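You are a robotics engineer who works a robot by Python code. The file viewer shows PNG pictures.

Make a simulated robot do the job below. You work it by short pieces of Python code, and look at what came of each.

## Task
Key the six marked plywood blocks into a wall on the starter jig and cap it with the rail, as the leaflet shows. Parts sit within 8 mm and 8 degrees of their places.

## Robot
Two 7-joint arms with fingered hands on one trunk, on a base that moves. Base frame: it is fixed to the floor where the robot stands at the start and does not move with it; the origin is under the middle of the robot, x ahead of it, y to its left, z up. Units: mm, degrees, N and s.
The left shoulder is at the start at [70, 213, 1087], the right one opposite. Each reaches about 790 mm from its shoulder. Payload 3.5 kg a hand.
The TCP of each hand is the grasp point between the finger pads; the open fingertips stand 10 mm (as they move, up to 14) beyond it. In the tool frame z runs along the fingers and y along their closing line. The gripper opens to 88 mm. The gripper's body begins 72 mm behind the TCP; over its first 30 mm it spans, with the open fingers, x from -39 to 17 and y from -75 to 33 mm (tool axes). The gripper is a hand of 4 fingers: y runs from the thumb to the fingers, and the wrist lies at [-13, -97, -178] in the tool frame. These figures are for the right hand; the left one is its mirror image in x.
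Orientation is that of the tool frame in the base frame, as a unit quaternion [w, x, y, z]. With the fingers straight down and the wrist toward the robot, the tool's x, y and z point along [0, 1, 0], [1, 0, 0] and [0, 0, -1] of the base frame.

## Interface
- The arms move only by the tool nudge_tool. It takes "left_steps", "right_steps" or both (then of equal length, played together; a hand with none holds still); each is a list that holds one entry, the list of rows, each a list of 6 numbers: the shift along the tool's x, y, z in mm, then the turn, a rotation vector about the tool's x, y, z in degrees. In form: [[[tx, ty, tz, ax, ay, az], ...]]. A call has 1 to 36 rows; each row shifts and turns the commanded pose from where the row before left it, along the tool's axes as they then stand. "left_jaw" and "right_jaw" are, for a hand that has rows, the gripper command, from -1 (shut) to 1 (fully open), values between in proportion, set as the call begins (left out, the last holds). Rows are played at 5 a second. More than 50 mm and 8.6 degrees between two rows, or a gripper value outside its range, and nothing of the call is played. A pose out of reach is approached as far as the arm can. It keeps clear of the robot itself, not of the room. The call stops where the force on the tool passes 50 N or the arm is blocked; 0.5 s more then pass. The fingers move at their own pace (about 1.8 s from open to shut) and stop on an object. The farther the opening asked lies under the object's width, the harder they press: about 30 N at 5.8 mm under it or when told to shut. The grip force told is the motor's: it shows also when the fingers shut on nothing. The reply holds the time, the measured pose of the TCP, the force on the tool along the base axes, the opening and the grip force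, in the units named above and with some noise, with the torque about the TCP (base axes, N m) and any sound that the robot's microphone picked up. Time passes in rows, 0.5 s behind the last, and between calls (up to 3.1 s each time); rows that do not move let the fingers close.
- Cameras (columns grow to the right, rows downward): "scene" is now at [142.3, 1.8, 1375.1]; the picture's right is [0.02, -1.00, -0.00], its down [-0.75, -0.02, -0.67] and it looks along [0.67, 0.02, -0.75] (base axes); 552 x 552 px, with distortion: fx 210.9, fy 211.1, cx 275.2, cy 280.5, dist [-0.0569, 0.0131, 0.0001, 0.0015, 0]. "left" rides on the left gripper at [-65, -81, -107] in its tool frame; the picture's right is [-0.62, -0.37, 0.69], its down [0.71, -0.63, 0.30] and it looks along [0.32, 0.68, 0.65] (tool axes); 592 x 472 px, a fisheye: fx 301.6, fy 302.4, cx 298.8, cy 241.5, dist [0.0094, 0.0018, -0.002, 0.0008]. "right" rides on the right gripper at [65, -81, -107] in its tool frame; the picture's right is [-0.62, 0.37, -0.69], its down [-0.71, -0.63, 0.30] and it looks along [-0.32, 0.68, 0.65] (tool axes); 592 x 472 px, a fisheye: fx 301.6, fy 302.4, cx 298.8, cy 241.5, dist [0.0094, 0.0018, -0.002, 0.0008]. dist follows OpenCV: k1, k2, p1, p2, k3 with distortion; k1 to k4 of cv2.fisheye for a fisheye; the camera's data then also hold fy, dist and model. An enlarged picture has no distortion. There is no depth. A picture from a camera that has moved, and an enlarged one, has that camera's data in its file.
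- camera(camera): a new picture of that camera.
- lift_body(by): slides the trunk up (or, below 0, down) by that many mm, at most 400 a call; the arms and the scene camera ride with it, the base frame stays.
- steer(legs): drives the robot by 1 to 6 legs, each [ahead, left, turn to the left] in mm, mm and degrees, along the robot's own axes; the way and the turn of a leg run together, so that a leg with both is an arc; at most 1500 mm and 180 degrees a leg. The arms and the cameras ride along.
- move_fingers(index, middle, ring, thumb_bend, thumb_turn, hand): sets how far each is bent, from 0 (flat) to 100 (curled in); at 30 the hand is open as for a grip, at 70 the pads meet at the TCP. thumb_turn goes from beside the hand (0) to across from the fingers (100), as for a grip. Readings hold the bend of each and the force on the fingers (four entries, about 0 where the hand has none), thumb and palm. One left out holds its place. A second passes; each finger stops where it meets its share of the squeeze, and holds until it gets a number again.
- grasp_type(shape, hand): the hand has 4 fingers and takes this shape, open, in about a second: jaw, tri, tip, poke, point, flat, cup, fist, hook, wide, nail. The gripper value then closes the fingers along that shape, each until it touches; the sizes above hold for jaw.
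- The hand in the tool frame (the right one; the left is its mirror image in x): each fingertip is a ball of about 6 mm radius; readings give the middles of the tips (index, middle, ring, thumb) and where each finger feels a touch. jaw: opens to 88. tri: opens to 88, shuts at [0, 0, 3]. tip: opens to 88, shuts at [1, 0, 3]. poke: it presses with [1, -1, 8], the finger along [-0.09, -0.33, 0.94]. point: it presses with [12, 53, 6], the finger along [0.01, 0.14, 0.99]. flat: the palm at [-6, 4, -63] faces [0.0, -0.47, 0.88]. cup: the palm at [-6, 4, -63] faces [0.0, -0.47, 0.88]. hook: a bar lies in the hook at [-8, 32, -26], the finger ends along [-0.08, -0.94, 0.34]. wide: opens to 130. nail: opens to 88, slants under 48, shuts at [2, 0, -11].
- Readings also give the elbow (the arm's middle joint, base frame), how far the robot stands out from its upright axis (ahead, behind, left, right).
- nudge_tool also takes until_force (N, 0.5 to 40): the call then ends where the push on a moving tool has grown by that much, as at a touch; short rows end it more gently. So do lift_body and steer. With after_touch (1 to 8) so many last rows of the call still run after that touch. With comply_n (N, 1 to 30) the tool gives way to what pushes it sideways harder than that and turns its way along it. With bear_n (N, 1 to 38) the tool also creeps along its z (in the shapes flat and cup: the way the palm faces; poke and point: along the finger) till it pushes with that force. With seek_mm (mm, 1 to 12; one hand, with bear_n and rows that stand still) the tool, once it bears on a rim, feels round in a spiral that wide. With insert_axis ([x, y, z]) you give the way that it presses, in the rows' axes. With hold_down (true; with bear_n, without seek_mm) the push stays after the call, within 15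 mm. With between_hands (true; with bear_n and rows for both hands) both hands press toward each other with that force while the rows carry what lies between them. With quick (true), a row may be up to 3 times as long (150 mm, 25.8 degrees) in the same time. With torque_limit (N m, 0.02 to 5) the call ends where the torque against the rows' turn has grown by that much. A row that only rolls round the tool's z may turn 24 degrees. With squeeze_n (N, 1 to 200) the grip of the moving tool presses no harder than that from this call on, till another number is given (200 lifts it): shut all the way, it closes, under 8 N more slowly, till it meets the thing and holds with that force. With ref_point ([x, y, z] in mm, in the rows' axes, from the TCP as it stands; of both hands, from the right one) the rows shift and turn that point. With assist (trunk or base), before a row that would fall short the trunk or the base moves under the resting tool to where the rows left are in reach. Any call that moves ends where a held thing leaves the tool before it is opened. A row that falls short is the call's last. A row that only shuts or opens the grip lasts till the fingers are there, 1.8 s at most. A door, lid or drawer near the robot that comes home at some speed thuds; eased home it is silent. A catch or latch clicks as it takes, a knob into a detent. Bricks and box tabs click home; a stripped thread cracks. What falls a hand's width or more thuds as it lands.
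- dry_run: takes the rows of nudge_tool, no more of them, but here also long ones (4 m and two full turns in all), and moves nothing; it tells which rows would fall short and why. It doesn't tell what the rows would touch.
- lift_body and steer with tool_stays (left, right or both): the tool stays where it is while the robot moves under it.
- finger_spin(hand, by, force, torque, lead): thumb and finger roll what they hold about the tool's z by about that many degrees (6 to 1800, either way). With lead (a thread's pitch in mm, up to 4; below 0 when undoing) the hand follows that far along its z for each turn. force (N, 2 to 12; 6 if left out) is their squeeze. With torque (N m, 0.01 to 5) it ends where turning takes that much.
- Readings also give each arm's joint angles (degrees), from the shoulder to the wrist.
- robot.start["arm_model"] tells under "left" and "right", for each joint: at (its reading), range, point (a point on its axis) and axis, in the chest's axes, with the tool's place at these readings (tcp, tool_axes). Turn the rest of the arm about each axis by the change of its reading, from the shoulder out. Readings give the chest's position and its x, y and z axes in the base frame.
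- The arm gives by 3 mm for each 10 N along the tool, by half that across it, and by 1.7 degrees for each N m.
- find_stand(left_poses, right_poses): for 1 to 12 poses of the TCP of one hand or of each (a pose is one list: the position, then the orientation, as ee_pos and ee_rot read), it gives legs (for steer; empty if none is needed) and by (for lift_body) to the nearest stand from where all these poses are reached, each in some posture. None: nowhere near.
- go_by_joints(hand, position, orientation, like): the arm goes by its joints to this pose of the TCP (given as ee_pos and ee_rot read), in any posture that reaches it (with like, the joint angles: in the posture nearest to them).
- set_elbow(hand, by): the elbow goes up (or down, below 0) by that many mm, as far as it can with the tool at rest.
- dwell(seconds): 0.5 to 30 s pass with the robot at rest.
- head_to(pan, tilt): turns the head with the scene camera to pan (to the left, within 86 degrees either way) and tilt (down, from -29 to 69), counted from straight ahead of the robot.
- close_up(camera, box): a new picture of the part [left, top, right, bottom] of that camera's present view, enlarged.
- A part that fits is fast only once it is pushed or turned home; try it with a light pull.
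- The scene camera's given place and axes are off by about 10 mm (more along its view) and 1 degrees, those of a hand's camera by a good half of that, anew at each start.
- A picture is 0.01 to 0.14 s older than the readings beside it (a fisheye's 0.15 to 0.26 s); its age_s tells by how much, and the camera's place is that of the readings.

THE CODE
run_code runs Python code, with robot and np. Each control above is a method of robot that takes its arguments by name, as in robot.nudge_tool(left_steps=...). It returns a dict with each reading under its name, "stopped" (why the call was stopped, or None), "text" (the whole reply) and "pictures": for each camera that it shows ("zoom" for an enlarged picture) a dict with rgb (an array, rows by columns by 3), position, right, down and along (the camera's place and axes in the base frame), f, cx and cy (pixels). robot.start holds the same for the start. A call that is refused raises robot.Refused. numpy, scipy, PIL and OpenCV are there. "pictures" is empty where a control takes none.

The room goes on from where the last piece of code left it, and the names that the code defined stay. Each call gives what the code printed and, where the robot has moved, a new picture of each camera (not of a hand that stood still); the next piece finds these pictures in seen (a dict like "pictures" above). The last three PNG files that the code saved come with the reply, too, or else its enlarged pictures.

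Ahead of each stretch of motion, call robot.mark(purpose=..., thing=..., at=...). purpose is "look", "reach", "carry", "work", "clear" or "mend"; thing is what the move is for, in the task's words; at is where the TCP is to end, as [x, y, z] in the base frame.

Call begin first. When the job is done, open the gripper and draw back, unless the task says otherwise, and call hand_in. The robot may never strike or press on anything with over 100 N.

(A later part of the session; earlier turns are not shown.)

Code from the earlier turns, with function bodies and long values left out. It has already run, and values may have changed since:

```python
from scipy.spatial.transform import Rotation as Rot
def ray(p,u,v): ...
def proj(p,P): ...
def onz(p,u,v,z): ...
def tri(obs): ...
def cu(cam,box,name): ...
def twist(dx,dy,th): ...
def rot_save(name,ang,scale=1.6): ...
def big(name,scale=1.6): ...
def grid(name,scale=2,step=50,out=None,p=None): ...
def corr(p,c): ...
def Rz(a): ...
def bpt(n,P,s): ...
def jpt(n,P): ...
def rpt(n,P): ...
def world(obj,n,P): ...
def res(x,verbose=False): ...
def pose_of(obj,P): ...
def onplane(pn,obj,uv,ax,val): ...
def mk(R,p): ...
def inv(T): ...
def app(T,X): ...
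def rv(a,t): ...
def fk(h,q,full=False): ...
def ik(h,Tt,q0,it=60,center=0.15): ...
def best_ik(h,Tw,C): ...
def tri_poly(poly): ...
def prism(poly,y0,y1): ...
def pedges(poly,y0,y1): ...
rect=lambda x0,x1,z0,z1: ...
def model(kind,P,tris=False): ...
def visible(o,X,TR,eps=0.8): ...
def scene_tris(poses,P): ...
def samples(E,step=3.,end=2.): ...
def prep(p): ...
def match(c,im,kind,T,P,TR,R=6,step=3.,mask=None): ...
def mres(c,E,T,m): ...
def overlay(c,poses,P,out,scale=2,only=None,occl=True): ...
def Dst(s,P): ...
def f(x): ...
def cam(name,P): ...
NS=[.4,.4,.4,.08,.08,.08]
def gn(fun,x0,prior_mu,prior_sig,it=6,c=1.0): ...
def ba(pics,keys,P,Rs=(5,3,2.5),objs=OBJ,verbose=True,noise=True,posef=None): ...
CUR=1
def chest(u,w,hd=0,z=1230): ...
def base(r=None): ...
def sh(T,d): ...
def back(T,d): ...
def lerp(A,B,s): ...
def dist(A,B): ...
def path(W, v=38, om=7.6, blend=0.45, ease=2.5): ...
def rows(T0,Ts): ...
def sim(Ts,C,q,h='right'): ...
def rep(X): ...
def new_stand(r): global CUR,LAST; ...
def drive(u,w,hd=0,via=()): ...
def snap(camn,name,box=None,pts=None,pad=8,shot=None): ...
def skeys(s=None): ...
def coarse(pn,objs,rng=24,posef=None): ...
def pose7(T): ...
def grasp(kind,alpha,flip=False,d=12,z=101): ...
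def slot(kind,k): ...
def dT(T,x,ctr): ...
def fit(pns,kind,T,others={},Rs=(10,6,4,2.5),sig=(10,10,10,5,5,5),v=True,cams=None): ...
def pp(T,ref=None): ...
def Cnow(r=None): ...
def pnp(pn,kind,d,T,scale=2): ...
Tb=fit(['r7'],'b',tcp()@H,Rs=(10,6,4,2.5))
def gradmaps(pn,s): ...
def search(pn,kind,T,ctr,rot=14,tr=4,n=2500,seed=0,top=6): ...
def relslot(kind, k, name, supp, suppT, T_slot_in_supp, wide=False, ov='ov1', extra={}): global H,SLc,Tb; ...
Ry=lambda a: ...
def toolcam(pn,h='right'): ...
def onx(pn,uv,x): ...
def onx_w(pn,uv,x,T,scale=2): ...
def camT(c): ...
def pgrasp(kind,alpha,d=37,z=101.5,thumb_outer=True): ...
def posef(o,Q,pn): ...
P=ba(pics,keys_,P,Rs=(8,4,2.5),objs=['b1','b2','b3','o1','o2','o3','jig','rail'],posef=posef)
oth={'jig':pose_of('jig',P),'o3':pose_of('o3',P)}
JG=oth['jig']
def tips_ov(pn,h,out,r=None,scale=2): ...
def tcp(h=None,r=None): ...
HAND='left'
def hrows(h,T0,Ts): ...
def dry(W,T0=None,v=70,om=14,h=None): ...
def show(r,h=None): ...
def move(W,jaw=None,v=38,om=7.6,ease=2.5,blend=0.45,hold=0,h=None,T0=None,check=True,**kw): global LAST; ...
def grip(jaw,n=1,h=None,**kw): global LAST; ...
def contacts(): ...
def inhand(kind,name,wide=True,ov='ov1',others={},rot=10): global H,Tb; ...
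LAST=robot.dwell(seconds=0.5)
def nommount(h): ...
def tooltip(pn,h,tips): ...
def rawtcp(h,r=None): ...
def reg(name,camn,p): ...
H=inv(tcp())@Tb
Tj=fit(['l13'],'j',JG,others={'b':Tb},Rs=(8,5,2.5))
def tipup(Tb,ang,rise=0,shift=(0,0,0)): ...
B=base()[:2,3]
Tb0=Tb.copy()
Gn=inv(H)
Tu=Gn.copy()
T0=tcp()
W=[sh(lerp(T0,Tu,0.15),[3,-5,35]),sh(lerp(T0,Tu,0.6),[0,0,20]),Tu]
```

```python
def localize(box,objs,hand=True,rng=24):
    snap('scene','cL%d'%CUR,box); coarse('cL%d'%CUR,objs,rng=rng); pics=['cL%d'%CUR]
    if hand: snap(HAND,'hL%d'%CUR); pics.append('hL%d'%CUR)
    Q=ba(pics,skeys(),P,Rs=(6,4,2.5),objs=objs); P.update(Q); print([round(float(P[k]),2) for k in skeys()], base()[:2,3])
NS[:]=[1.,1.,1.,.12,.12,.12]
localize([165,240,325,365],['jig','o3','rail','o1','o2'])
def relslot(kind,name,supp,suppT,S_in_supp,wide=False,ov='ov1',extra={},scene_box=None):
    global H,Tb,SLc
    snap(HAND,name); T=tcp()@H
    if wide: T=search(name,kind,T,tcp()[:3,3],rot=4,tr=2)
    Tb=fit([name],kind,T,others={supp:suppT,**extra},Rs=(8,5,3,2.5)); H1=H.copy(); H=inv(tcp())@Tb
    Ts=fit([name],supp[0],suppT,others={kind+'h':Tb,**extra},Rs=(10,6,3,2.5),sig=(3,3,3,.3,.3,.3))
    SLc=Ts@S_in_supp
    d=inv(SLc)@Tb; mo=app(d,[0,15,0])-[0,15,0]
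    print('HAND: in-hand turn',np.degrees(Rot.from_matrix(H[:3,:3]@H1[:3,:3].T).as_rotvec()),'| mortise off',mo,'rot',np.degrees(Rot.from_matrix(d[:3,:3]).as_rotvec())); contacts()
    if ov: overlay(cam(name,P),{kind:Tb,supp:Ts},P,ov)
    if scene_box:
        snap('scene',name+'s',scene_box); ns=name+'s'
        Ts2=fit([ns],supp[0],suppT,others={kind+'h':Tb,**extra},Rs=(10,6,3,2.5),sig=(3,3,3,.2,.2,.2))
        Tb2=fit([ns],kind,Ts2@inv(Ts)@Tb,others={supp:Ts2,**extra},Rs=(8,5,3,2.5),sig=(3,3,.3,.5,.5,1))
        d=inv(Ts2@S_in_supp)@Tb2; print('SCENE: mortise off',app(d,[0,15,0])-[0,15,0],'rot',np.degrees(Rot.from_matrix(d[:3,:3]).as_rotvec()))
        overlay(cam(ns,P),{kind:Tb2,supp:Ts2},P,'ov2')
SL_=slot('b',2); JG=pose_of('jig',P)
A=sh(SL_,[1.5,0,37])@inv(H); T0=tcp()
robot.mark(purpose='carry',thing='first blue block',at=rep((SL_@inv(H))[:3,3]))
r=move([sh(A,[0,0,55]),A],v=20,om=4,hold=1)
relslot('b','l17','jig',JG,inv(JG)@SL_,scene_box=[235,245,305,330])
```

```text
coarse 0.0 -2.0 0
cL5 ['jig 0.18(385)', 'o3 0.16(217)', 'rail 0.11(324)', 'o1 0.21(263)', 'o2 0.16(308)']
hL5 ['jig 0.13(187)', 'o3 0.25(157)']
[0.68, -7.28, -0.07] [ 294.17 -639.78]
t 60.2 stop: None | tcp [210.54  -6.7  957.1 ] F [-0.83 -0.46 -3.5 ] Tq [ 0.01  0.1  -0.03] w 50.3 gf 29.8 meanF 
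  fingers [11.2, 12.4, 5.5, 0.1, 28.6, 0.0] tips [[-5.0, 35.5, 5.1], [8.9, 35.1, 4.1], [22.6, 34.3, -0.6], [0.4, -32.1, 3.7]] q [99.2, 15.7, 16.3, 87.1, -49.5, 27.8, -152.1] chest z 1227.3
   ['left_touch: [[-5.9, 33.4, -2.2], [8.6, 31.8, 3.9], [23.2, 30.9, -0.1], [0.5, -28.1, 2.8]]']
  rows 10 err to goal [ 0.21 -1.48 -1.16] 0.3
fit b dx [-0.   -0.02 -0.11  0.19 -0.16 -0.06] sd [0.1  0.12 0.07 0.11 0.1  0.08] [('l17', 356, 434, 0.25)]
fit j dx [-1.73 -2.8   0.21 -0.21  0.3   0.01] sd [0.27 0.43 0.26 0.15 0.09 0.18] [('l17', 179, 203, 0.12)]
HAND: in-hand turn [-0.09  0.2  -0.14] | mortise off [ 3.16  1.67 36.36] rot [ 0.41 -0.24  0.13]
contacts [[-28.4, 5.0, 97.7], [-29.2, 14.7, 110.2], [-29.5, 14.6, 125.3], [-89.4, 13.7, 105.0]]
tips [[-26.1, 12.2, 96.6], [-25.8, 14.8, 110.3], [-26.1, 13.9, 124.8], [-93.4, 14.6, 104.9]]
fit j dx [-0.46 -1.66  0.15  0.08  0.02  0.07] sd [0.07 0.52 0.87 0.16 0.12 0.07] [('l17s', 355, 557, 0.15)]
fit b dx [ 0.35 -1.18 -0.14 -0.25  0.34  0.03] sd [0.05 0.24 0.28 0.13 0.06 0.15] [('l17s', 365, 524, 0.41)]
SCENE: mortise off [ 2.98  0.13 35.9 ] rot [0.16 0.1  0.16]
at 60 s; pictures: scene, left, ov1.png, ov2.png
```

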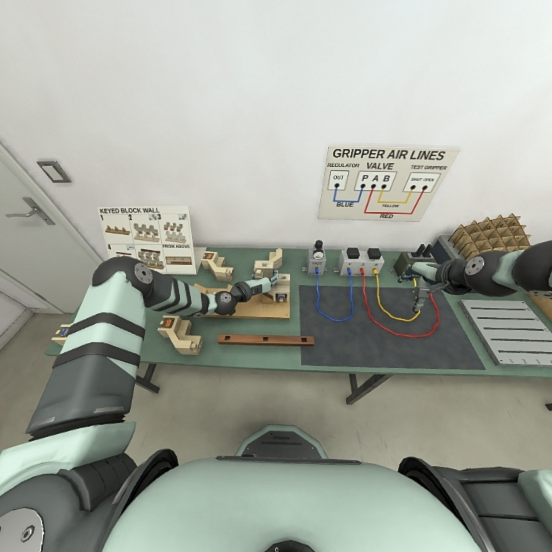

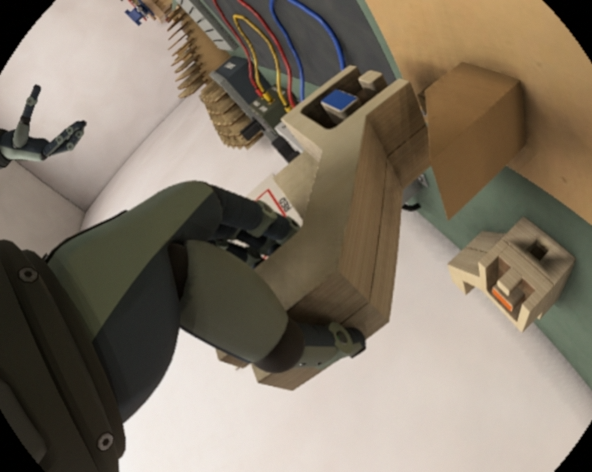

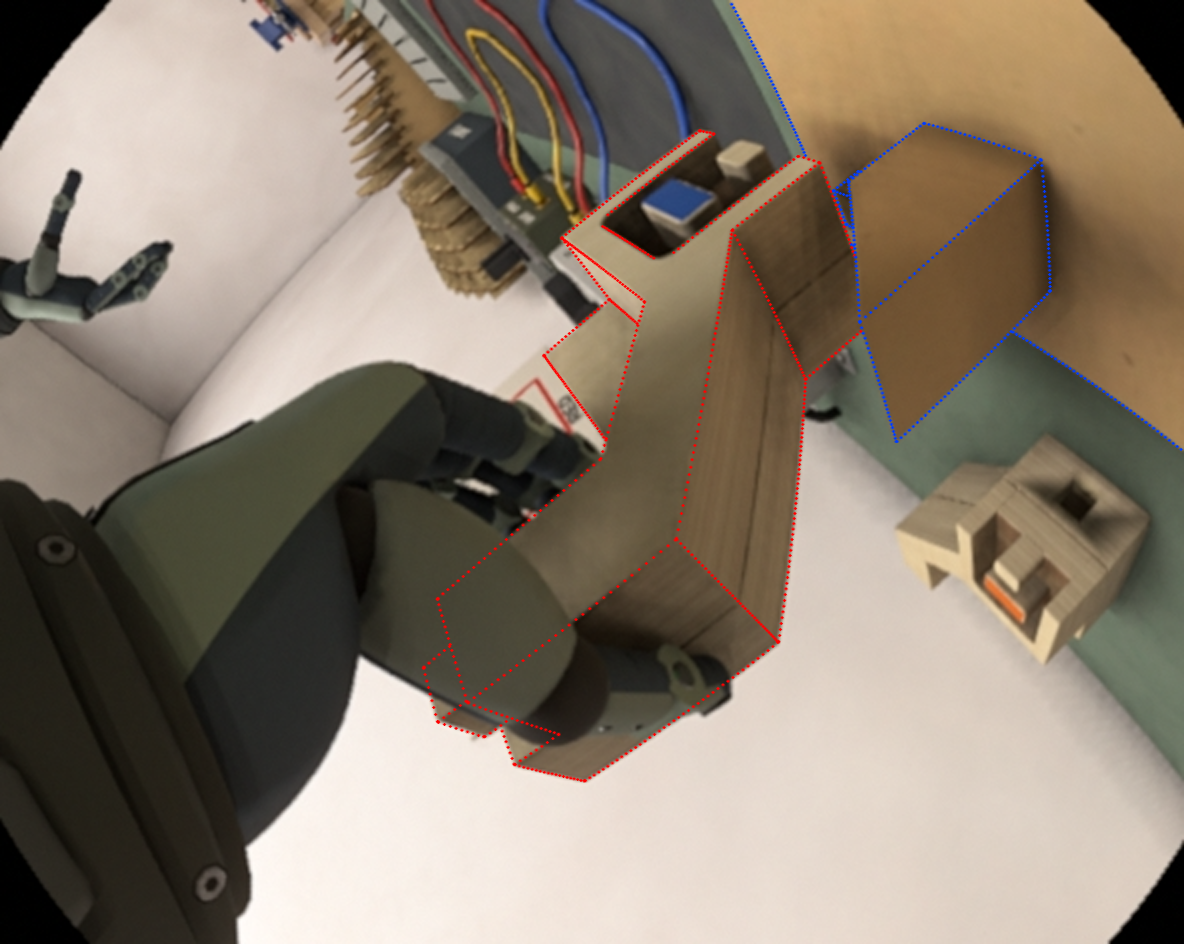

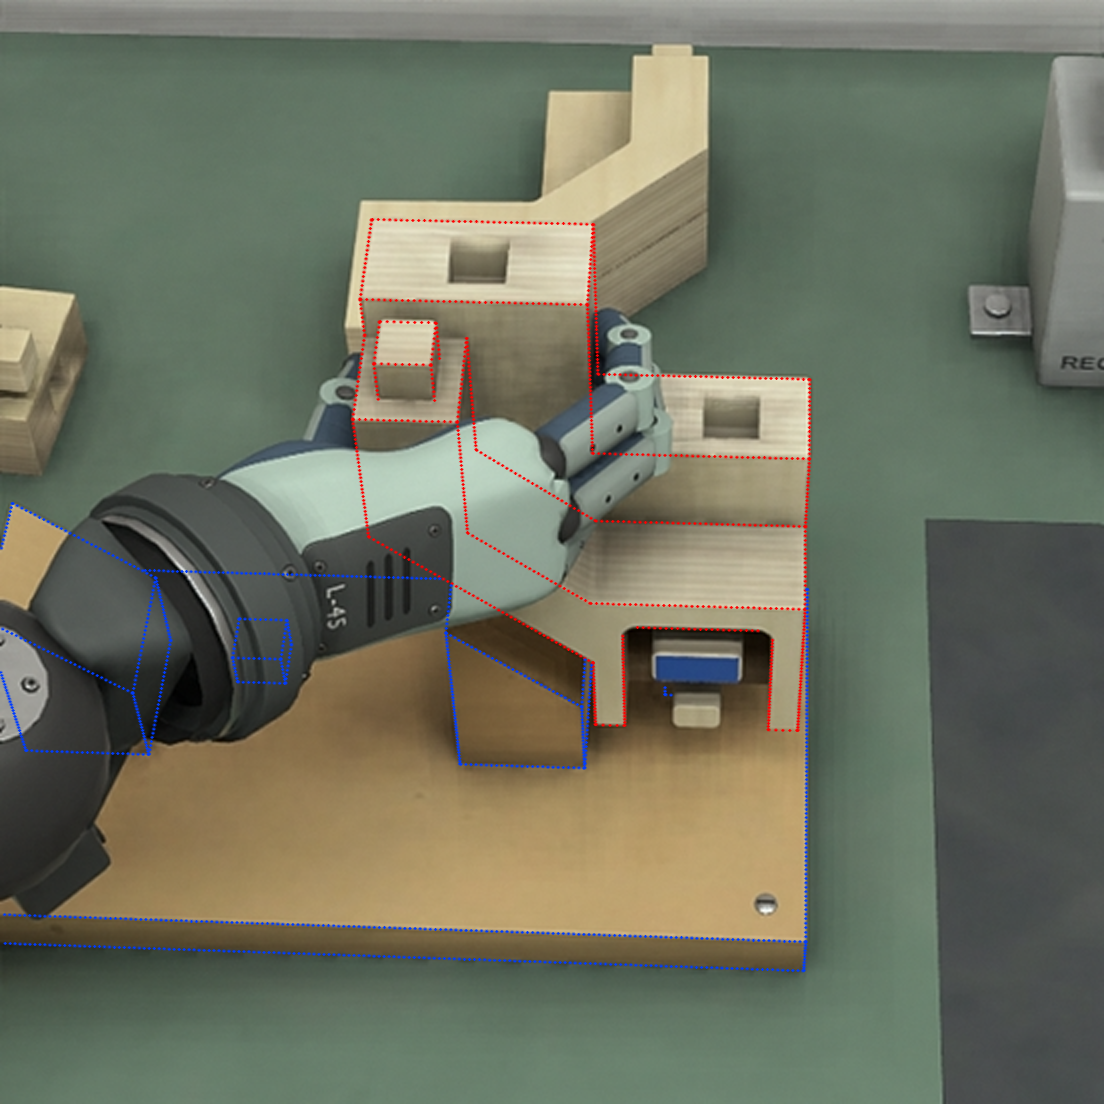

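```python
A=sh(SLc,[0.2,0.6,16.5])@inv(H); T0=tcp()
r=move([sh(A,[0.3,0,12]),A],v=6,om=2,hold=1)
relslot('b','l18','jig',JG,inv(JG)@SL_,scene_box=[235,245,305,330])
```

```text
t 61.7 stop: None | tcp [208.13  -6.35 938.7 ] F [-1.02 -0.5  -3.2 ] Tq [-0.    0.12 -0.03] w 49.1 gf 29.8 meanF 
  fingers [8.7, 13.2, 6.2, 0.0, 28.1, 0.1] tips [[-4.8, 33.6, 5.4], [8.9, 35.1, 4.1], [22.6, 34.3, -0.6], [0.4, -32.1, 3.7]] q [96.0, 15.2, 15.9, 83.9, -50.6, 27.4, -152.2] chest z 1227.3
   ['left_touch: [[-4.8, 33.4, 5.5], [9.3, 31.8, 4.1], [22.9, 32.1, 0.6], [0.4, -27.9, 2.6]]']
  rows 7 err to goal [0.32 0.67 1.15] 0.4
fit b dx [-0.37  0.02  0.06  0.12  0.74 -0.12] sd [0.11 0.12 0.08 0.12 0.12 0.09] [('l18', 328, 426, 0.24)]
fit j dx [-1.89 -2.7   0.63 -0.19  0.01 -0.16] sd [0.21 0.39 0.23 0.16 0.11 0.2 ] [('l18', 167, 199, 0.18)]
HAND: in-hand turn [0.08 0.1  0.75] | mortise off [-0.4   2.28 16.36] rot [0.39 0.76 0.06]
contacts [[-27.9, 12.7, 96.8], [-29.1, 15.1, 110.8], [-28.4, 15.3, 124.8], [-89.1, 13.3, 104.2]]
tips [[-27.7, 12.6, 96.8], [-25.8, 14.9, 110.3], [-26.2, 14.0, 124.8], [-93.2, 14.5, 104.0]]
fit j dx [-0.65 -1.5  -0.1   0.07  0.01  0.07] sd [0.08 0.65 1.09 0.16 0.13 0.08] [('l18s', 299, 511, 0.17)]
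fit b dx [-0.46 -0.77  0.05 -0.36 -0.05 -0.01] sd [0.05 0.24 0.28 0.12 0.06 0.15] [('l18s', 375, 524, 0.39)]
SCENE: mortise off [-0.77  0.95 16.31] rot [0.03 0.71 0.05]
at 62 s; pictures: scene, left, ov1.png, ov2.png
```

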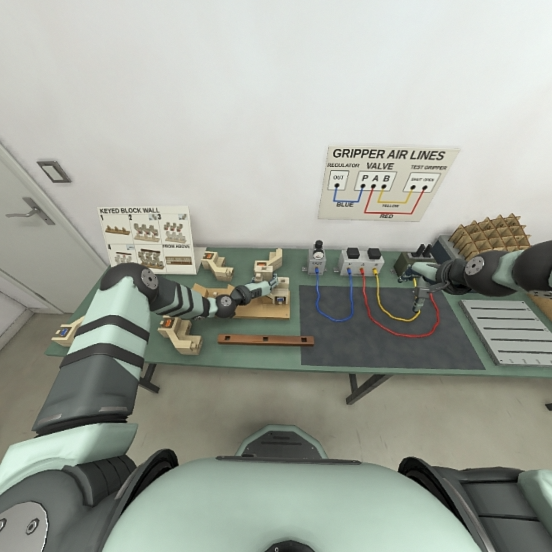

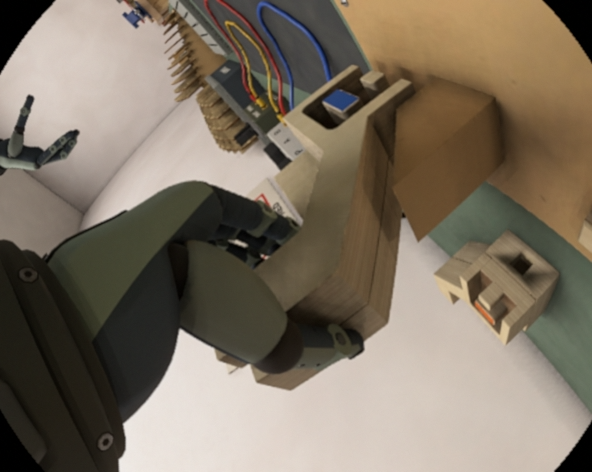

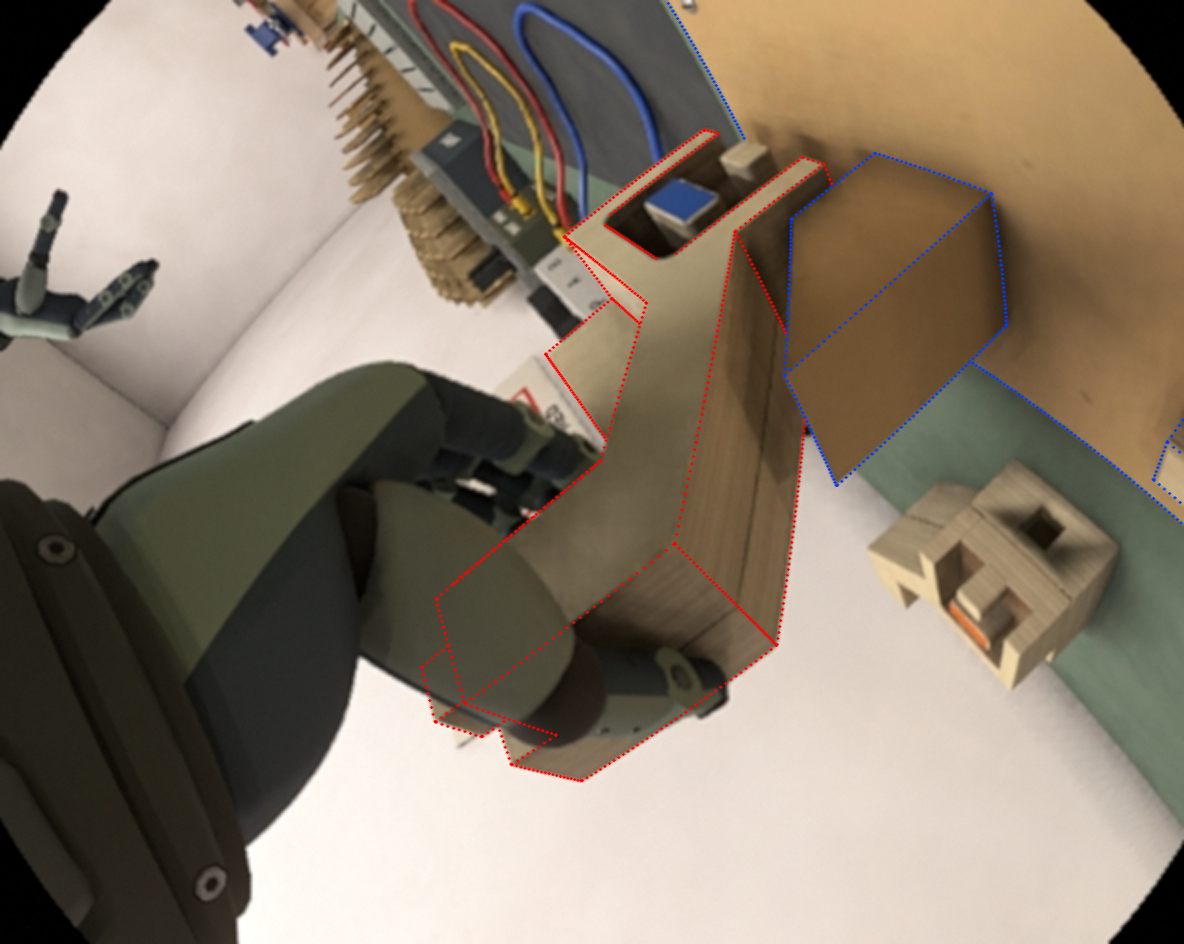

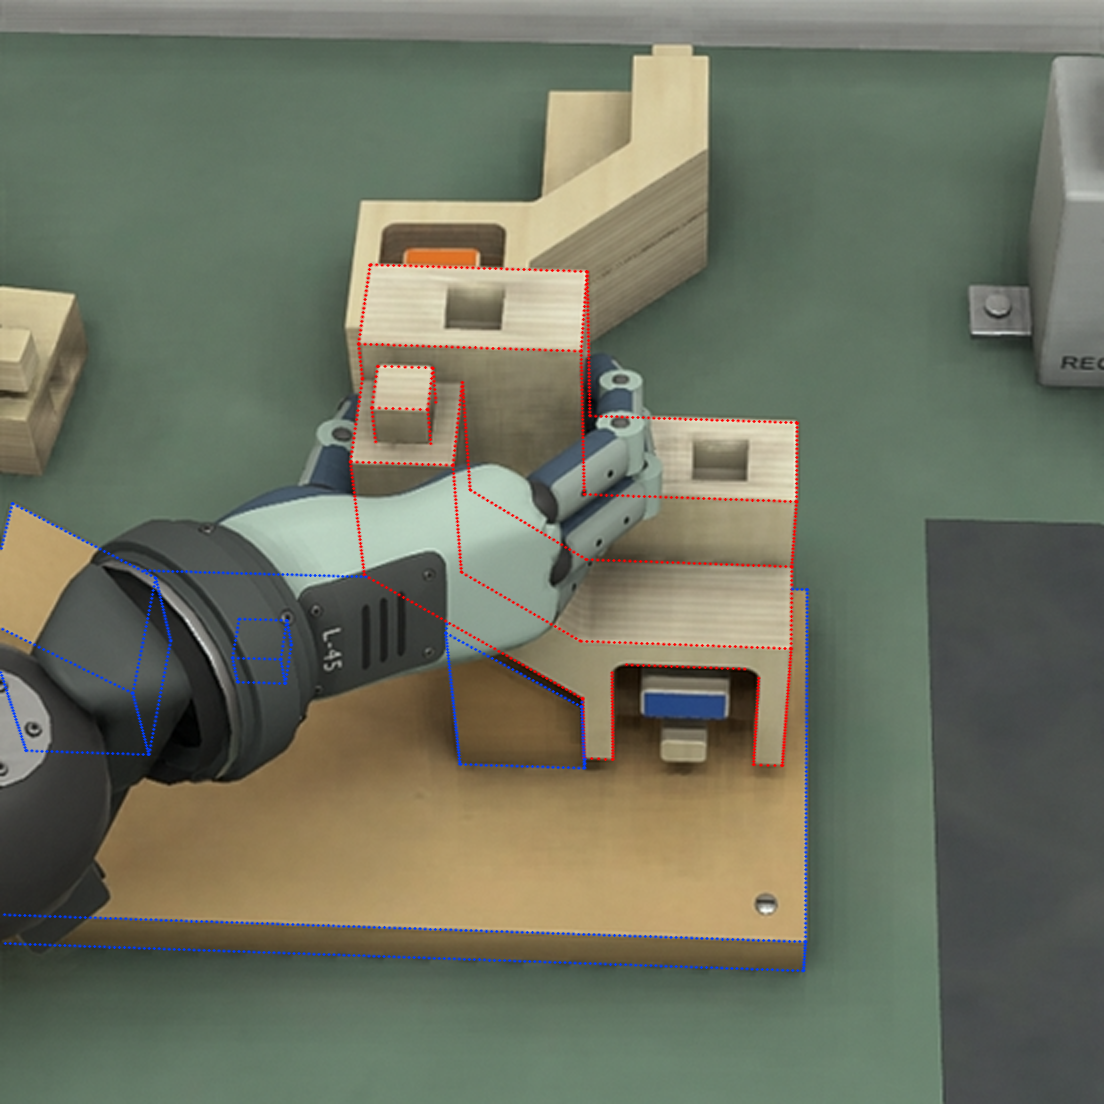

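```python
def insert(corr_xy,depth,force=6,step=1.3,Rc=None):
    global LAST
    T0=tcp(); Ts=[]; n=int(np.ceil(depth/step))
    c=np.array([corr_xy[0],corr_xy[1],0.]); piv=app(Tb,[0,15,0])
    for i in range(1,n+1):
        f=min(1,i/2); T=T0 if Rc is None else dT(T0,np.r_[0,0,0,np.array(Rc)*f],piv)
        Ts.append(sh(T,c*f+[0,0,-depth*i/n]))
    LAST=robot.nudge_tool(**{HAND+'_steps':[hrows(HAND,T0,Ts)+[[0.]*6]*2]},until_force=force); show(LAST); print('  moved',tcp()[:3,3]-T0[:3,3])
robot.mark(purpose='work',thing='first blue block',at=rep((SL_@inv(H))[:3,3]))
insert((0.6,-1.7),18,force=6,Rc=(0,-0.6,0))
relslot('b','l19','jig',JG,inv(JG)@SL_,scene_box=[235,245,305,330])
```

```text
t 65.1 stop: None | tcp [207.29  -7.83 922.3 ] F [0.27 1.78 0.4 ] Tq [0.02 0.09 0.09] w 48.9 gf 29.9 meanF [-0.09  1.42 -0.19]
  fingers [8.5, 13.0, 6.0, 0.1, 28.2, 0.1] tips [[-4.1, 33.9, 5.3], [8.9, 35.1, 4.1], [22.6, 34.3, -0.6], [0.4, -32.1, 3.7]] q [92.3, 15.5, 16.8, 80.8, -51.8, 26.4, -153.1] chest z 1227.2
   ['left_touch: [[-4.7, 33.3, 4.7], [9.3, 31.9, 4.0], [22.9, 31.3, -0.3], [-0.1, -27.6, 3.2]]']
  moved [ -0.84  -1.48 -16.4 ]
fit b dx [ 0.49 -0.04  0.33  0.06 -0.56  0.3 ] sd [0.11 0.12 0.07 0.12 0.11 0.09] [('l19', 302, 379, 0.24)]
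fit j dx [-1.51 -2.73  1.54 -0.06  0.07 -0.05] sd [0.14 0.3  0.2  0.12 0.09 0.17] [('l19', 205, 243, 0.2)]
HAND: in-hand turn [ 0.15  0.07 -0.62] | mortise off [0.67 0.75 0.47] rot [ 0.44 -0.4   0.05]
contacts [[-28.4, 12.0, 96.7], [-29.1, 15.0, 110.4], [-29.2, 14.5, 124.7], [-89.0, 14.1, 103.7]]
tips [[-27.7, 12.7, 97.1], [-26.0, 14.9, 109.9], [-26.3, 14.0, 124.3], [-93.5, 14.9, 104.2]]
fit j dx [-0.47 -1.35 -0.43  0.03  0.04  0.11] sd [0.08 0.77 1.28 0.16 0.13 0.08] [('l19s', 282, 491, 0.14)]
fit b dx [-0.44 -0.03  0.21 -0.5   0.15 -0.24] sd [0.05 0.23 0.28 0.14 0.07 0.15] [('l19s', 361, 524, 0.32)]
SCENE: mortise off [ 0.09 -0.2   0.4 ] rot [-0.06 -0.25 -0.19]
at 65 s; pictures: scene, left, ov1.png, ov2.png
```

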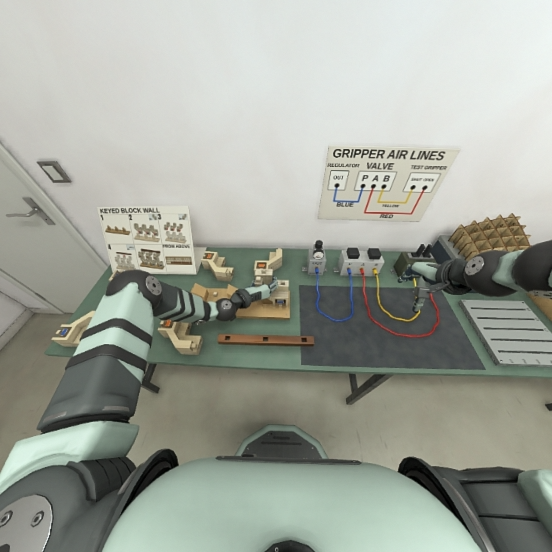

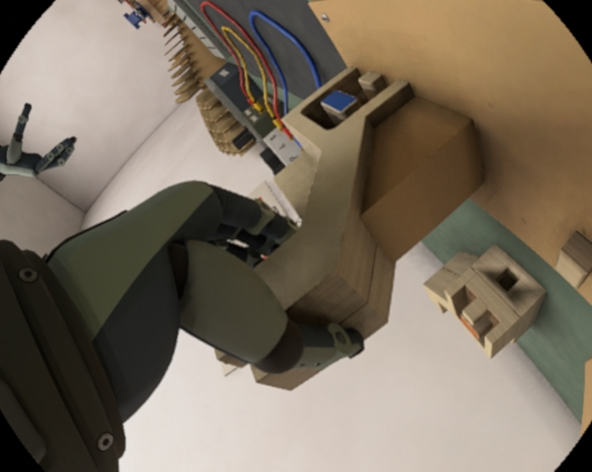

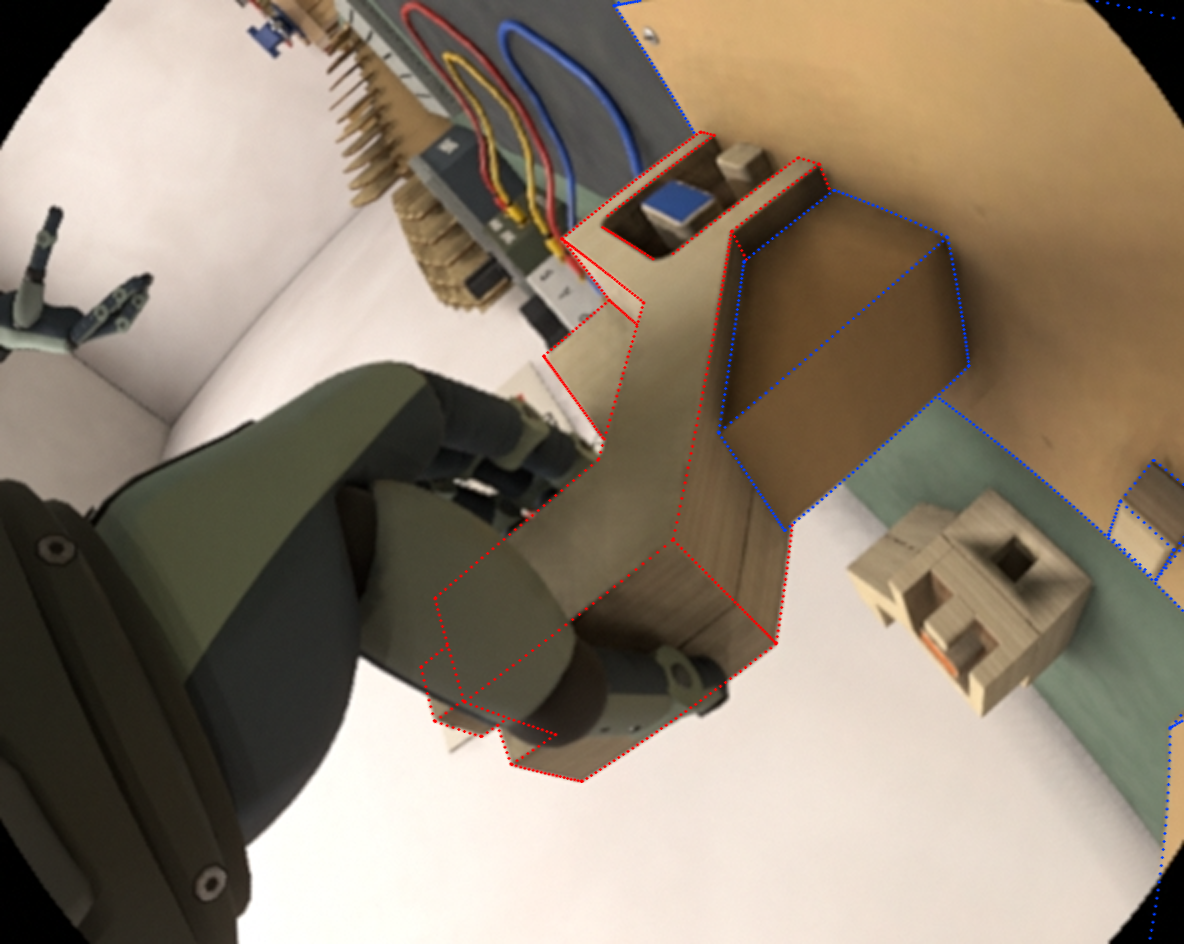

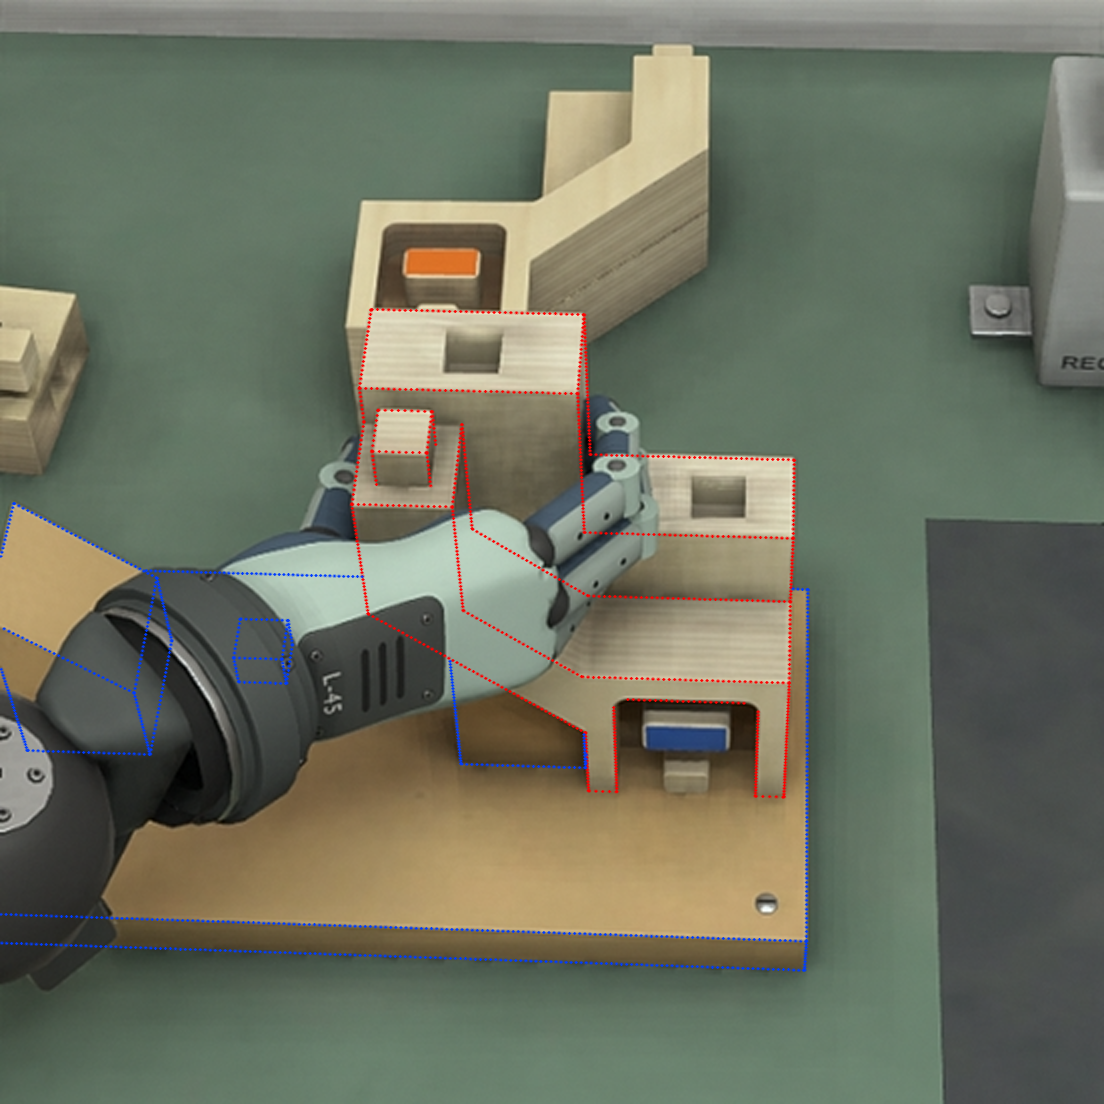

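```python
insert((0,0.3),3.5,force=8,step=0.9)
relslot('b','l20','jig',JG,inv(JG)@SL_,ov=None)
```

```text
t 66.5 stop: None | tcp [208.53  -7.9  922.  ] F [ 1.98 -0.23  5.  ] Tq [ 0.04 -0.    0.04] w 48.6 gf 30.1 meanF [0.28 0.04 6.3 ]
  fingers [8.8, 13.3, 5.8, 0.0, 27.5, 0.0] tips [[-4.1, 33.9, 5.3], [8.9, 35.1, 4.1], [24.6, 35.0, 0.4], [0.2, -30.9, 3.0]] q [91.7, 15.4, 16.8, 79.8, -52.2, 26.1, -152.8] chest z 1228.8
   ['left_touch: [[-4.3, 33.2, 5.3], [9.2, 32.9, 3.5], [23.5, 31.7, -0.2], [0.6, -26.8, 2.6]]']
  moved [ 1.24 -0.07 -0.3 ]
fit b dx [ 0.05 -0.06  0.9  -0.43  0.29 -0.01] sd [0.11 0.12 0.08 0.12 0.11 0.09] [('l20', 301, 380, 0.28)]
fit j dx [-0.13 -3.3   2.29 -0.12  0.01 -0.04] sd [0.13 0.3  0.2  0.12 0.09 0.17] [('l20', 203, 246, 0.17)]
HAND: in-hand turn [ 0.05 -0.44  0.27] | mortise off [0.74 0.58 0.19] rot [ 0.08 -0.39  0.07]
contacts [[-28.5, 12.7, 96.2], [-28.3, 14.4, 109.7], [-29.1, 14.5, 124.5], [-88.3, 13.6, 103.5]]
tips [[-27.8, 12.7, 96.4], [-26.1, 14.8, 109.2], [-25.7, 15.2, 125.3], [-92.4, 14.1, 103.1]]
at 67 s; pictures: scene
```

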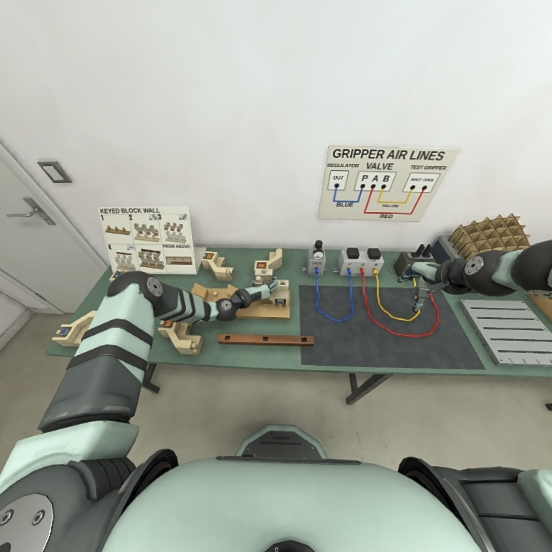

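```python
PLACED={'b3':slot('b',2)}
G=pgrasp('b',8,d=37,z=104); Tg=pose_of('b1',P)@G; print(Tg[:3,3])
q=np.array(LAST['left_joint angles']); T0=tcp(); B=base()[:2,3]
for u in (-620,-540,-460,-380):
  for w in (-640,-590,-540):
    d=np.array([B[0]-u,B[1]-w,0]); Tt=sh(back(Tg,200),d)
    qq,wo=sim(path([T0,back(T0,90),Tt]),Cnow(),q,'left'); q2,wo2=sim(path([Tt,sh(Tg,d)]),Cnow(),qq,'left')
    print(u,w,q2.round(),wo,wo2,dry([back(T0,90),Tt,sh(Tg,d)])[:140])
```

```text
[-434.68 -153.25  822.25]
-620 -640 [  78.  -23.   10.   19.    0.  -91. -134.] [173.6  19.8   0. ] [183.1  19.5   0. ] 12 rows: left hand would fall short: row 8, 9, 10, 11, 12 (row 8: joint 2 at its end (1 is at the shoulder); short by 25.0 mm and 9.0 degree
-620 -590 [  75.  -23.   10.   20.    0.  -89. -132.] [172.4  19.9   0. ] [184.8  19.9   0. ] 12 rows: left hand would fall short: row 8, 9, 10, 11, 12 (row 8: the arm would meet the robot's body; short by 25.0 mm and 9.0 degrees; no 
-620 -540 [  72.  -23.    7.   19.   -1.  -89. -129.] [180.5  21.    0. ] [201.6  21.7   0. ] 12 rows: left hand would fall short: row 8, 9, 10, 11, 12 (row 8: the arm would meet the robot's body; short by 28.0 mm and 9.0 degrees; no 
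-540 -640 [  77.  -23.    8.   19.    0.  -92. -141.] [106.1  13.    0. ] [116.1  12.5   0. ] 11 rows: left hand would fall short: row 8, 9, 10, 11 (row 8: joint 2 at its end (1 is at the shoulder); short by 15.0 mm and 7.0 degrees; n
-540 -590 [  66.  -23.    4.    3.   -0.  -99. -139.] [119.4  14.1   0. ] [132.3  14.9   0. ] 12 rows: left hand would fall short: row 9, 10, 11, 12 (row 9: the arm would meet the robot's body; short by 19.0 mm and 8.0 degrees; no cle
-540 -540 [  70.  -23.    6.   16.  -24.  -92. -116.] [57.1  7.7  0. ] [102.4  11.    0. ] 12 rows: left hand would fall short: row 9, 10, 11, 12 (row 9: the arm would meet the robot's body; short by 31.0 mm and 12.0 degrees; no cl
-460 -640 [  76.  -23.    5.   19.    0.  -93. -148.] [48.1  5.6  0. ] [49.1  5.5  0. ] 11 rows: left hand would fall short: row 9, 10, 11 (row 9: joint 2 at its end (1 is at the shoulder); short by 23.0 mm and 5.0 degrees; the 
-460 -590 [  71.  -23.    5.   14.  -11.  -95. -136.] [0.  0.  1.1] [34.4  3.7  0. ] 12 rows: left hand would fall short: row 11, 12 (row 11: joint 2 at its end (1 is at the shoulder); short by 33.0 mm and 0.0 degrees; the la
-460 -540 [  90.  -23.    6.   52.  -22.  -73. -127.] [0.  0.  1.4] [33.9  4.9  0. ] 12 rows: left hand would fall short: row 10, 11, 12 (row 10: the arm would meet the robot's body; short by 28.0 mm and 4.0 degrees; the last
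-380 -640 [  67.  -20.   -1.    2.    0. -103. -155.] [0.  0.  8.6] [11.4  0.6  0. ] 11 rows: left hand would fall short: row 11 (row 11: the arm is stretched; short by 34.0 mm and 0.0 degrees; the last pose is in reach with 
-380 -590 [  84.  -18.   -3.   38.  -42.  -81. -118.] [0.  0.  8.3] [0.  0.  3.9] 12 rows: every row is in reach
-380 -540 [  97.  -23.   -1.   67.  -27.  -64. -133.] [0.  0.  5.9] [2.3 0.5 0. ] 12 rows: every row is in reach
at 67 s; pictures: scene
```

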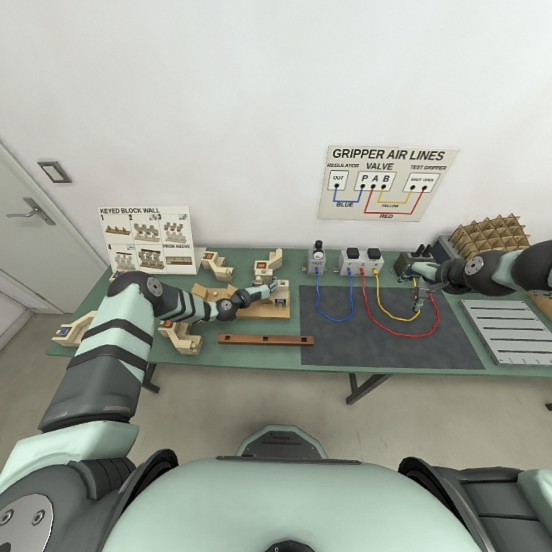

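```python
def asif(T,u,w,hd=0):
    # where a pose seen from stand (u,w,hd) lies relative to the robot as it stands now
    return base()@inv(mk(Rz(90+hd),[u,w,0]))@T
for al in (0,8):
 G=pgrasp('b',al,d=37,z=104); Tg=pose_of('b1',P)@G
 for u,w,hd in [(-340,-560,0),(-340,-520,0),(-280,-560,0),(-280,-520,0),(-220,-520,0),(-420,-560,-15),(-380,-540,-15)]:
    Tt=asif(back(Tg,200),u,w,hd); Te=asif(Tg,u,w,hd)
    qq,wo=sim(path([T0,back(T0,90),Tt]),Cnow(),q,'left'); q2,wo2=sim(path([Tt,Te]),Cnow(),qq,'left')
    print(al,u,w,hd,q2.round(),wo,wo2,dry([back(T0,90),Tt,Te])[:100])
```

```text
0 -340 -560 0 [  97.  -17.   -9.   68.  -41.  -59. -135.] [ 0.   0.  10.8] [0.  0.  6.3] 11 rows: every row is in reach
0 -340 -520 0 [ 103.  -18.   -4.   83.  -29.  -52. -145.] [0.  0.  9.4] [0.  0.  5.1] 11 rows: every row is in reach
0 -280 -560 0 [  97.  -14.  -17.   71.  -46.  -56. -140.] [ 0.   0.  10.7] [0.  0.  8.5] 11 rows: every row is in reach
0 -280 -520 0 [ 102.  -16.  -14.   86.  -36.  -49. -149.] [0.  0.  8.6] [0.  0.  6.5] 11 rows: every row is in reach
0 -220 -520 0 [ 100.  -14.  -25.   86.  -44.  -47. -153.] [0.  0.  7.9] [0. 0. 7.] 11 rows: every row is in reach
0 -420 -560 -15 [ 101.  -10.   -6.   79.  -36.  -51. -134.] [ 0.   0.  10.9] [ 0.   0.  13.2] 11 rows: every row is in reach
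0 -380 -540 -15 [ 103.   -9.   -9.   89.  -35.  -45. -141.] [ 0.   0.  10.4] [ 0.   0.  13.6] 11 rows: every row is in reach
8 -340 -560 0 [  96.  -20.   -9.   65.  -37.  -64. -131.] [0.  0.  8.4] [0.  0.  2.9] 11 rows: every row is in reach
8 -340 -520 0 [ 102.  -21.   -2.   80.  -22.  -56. -142.] [0.  0.  6.9] [0.  0.  2.1] 11 rows: every row is in reach
8 -280 -560 0 [  97.  -17.  -17.   70.  -41.  -60. -136.] [0.  0.  8.7] [0.  0.  4.8] 11 rows: every row is in reach
8 -280 -520 0 [ 102.  -18.  -10.   85.  -27.  -53. -147.] [0.  0.  6.2] [0.  0.  3.7] 11 rows: every row is in reach
8 -220 -520 0 [ 101.  -16.  -20.   87.  -34.  -50. -151.] [0.  0.  4.7] [0.  0.  3.9] 11 rows: every row is in reach
8 -420 -560 -15 [  99.  -13.   -5.   75.  -32.  -57. -128.] [ 0.   0.  11.7] [ 0.   0.  10.3] 11 rows: every row is in reach
8 -380 -540 -15 [ 103.  -11.   -7.   87.  -28.  -50. -137.] [ 0.   0.  11.2] [ 0.  0. 11.] 11 rows: every row is in reach
at 67 s; pictures: scene
```

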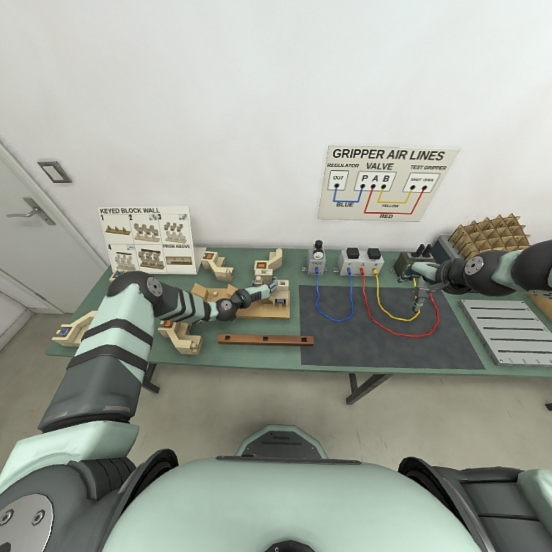

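```python
def release(up=4.5,jaw=0.8,n=4):
    global LAST
    T0=tcp(); Ts=[sh(T0,[0,0,up*min(1,(i+1)/2)]) for i in range(n)]
    LAST=robot.nudge_tool(**{HAND+'_steps':[hrows(HAND,T0,Ts)],HAND+'_jaw':jaw}); show(LAST)
G=pgrasp('b',4,d=37.5,z=104.5); Tg=pose_of('b1',P)@G
Tt=asif(back(Tg,200),-270,-570)
robot.mark(purpose='clear',thing='first blue block',at=rep(back(tcp(),90)[:3,3]))
release()
if LAST['left_grip_width']>72 and max(LAST['left_finger forces'])<1.5:
    T0=tcp(); r=move([back(T0,130),Tt],v=30,om=7.6,blend=0.4)
```

```text
t 67.8 stop: None | tcp [206.9  -7.4 922.1] F [-0.35  0.24 -0.5 ] Tq [-0.02  0.01 -0.01] w 79.7 gf 0.0 meanF [ 0.35 -0.26 -0.12]
  fingers [0.0, 0.1, 0.0, 0.0, 0.0, 0.0] tips [[-5.0, 44.0, 4.7], [9.6, 48.8, 3.8], [22.7, 47.1, 1.1], [0.3, -46.0, 1.8]] q [92.2, 15.4, 16.7, 80.5, -51.8, 26.1, -152.7] chest z 1226.7
t 72.8 stop: None | tcp [ 136.26 -225.71 1020.4 ] F [ 0.94  0.38 -1.3 ] Tq [ 0.02  0.04 -0.01] w 79.8 gf 0.0 meanF 
  fingers [0.1, 0.0, 0.1, 0.0, 0.0, 0.1] tips [[-5.7, 45.9, 2.7], [8.3, 45.9, 3.5], [23.0, 46.4, 1.3], [-0.2, -47.4, 1.9]] q [130.1, -9.8, -3.3, 88.9, -38.4, -75.5, -138.8] chest z 1228.7
  rows 20 err to goal [ 1.36 -0.1  -0.86] 0.31
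at 73 s; pictures: scene, left
```

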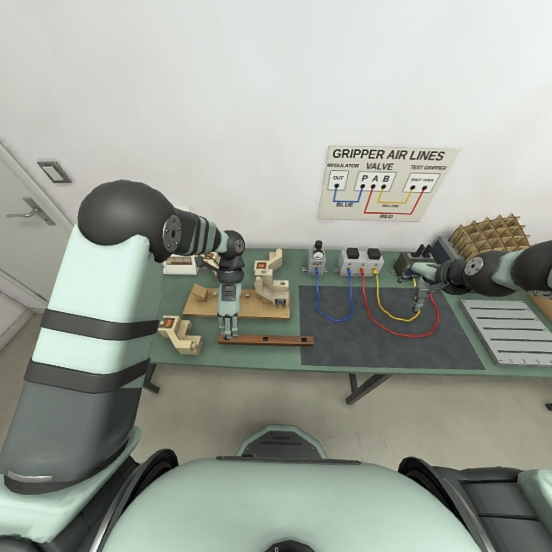

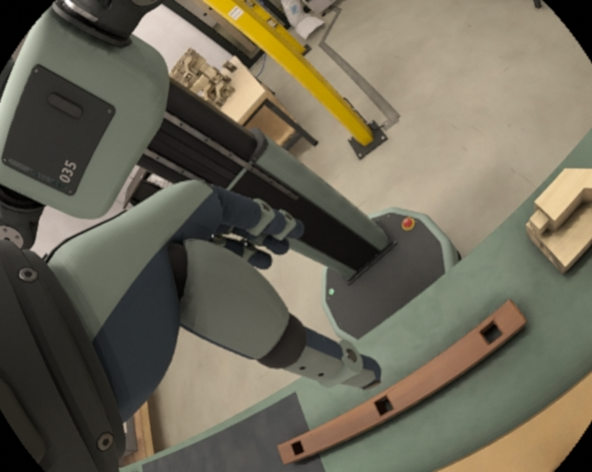

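```python
def check_placed(name,box,parts,ov='ov1'):
    snap('scene',name,box); allp={'jig':JG,**PLACED}
    Tj=fit([name],'j',JG,others=PLACED,Rs=(8,5,2.5),sig=(3,3,.3,.1,.1,.3),v=False); out={}
    for o in parts:
        T=fit([name],o[0],Tj@inv(JG)@PLACED[o],others={k:Tj@inv(JG)@v for k,v in allp.items() if k!=o},Rs=(12,8,5,3,2.5),sig=(4,4,1.5,3,3,3)); out[o]=T
        Tw=JG@inv(Tj)@T; print(o,pp(Tw,PLACED[o])); check_placed.T[o]=Tw
    if ov: overlay(cam(name,P),{'jig':Tj,**out},P,ov)
check_placed.T={}
check_placed('k1',[235,245,305,330],['b3'])
robot.mark(purpose='reach',thing='second blue block',at=rep(Tg[:3,3]))
r=drive(-270,-570)
```

```text
fit b dx [-0.21  0.03  0.32 -0.42 -0.18  0.05] sd [0.07 0.49 0.64 0.15 0.08 0.12] [('k1', 477, 524, 0.39)]
b3 d [ 0.06 -0.58  0.4 ] rot [-0.42 -0.18  0.05]
[[82.0, 562.5, 0.0]] -> [-265.22 -571.41] hd 1.7559529157468603
t 76.5 stop: None | tcp [-427.81 -158.95 1020.4 ] F [-0.63  0.08  0.2 ] Tq [-0.04  0.01 -0.01] w 79.8 gf 0.0 meanF 
  fingers [0.0, 0.1, 0.0, 0.0, 0.1, 0.0] tips [[-5.7, 45.9, 2.7], [8.3, 45.9, 3.5], [23.0, 46.4, 1.3], [-0.2, -47.4, 1.9]] q [130.0, -9.8, -3.5, 88.9, -38.4, -75.4, -138.9] chest z 1228.3
at 77 s; pictures: scene, right, left, ov1.png
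```

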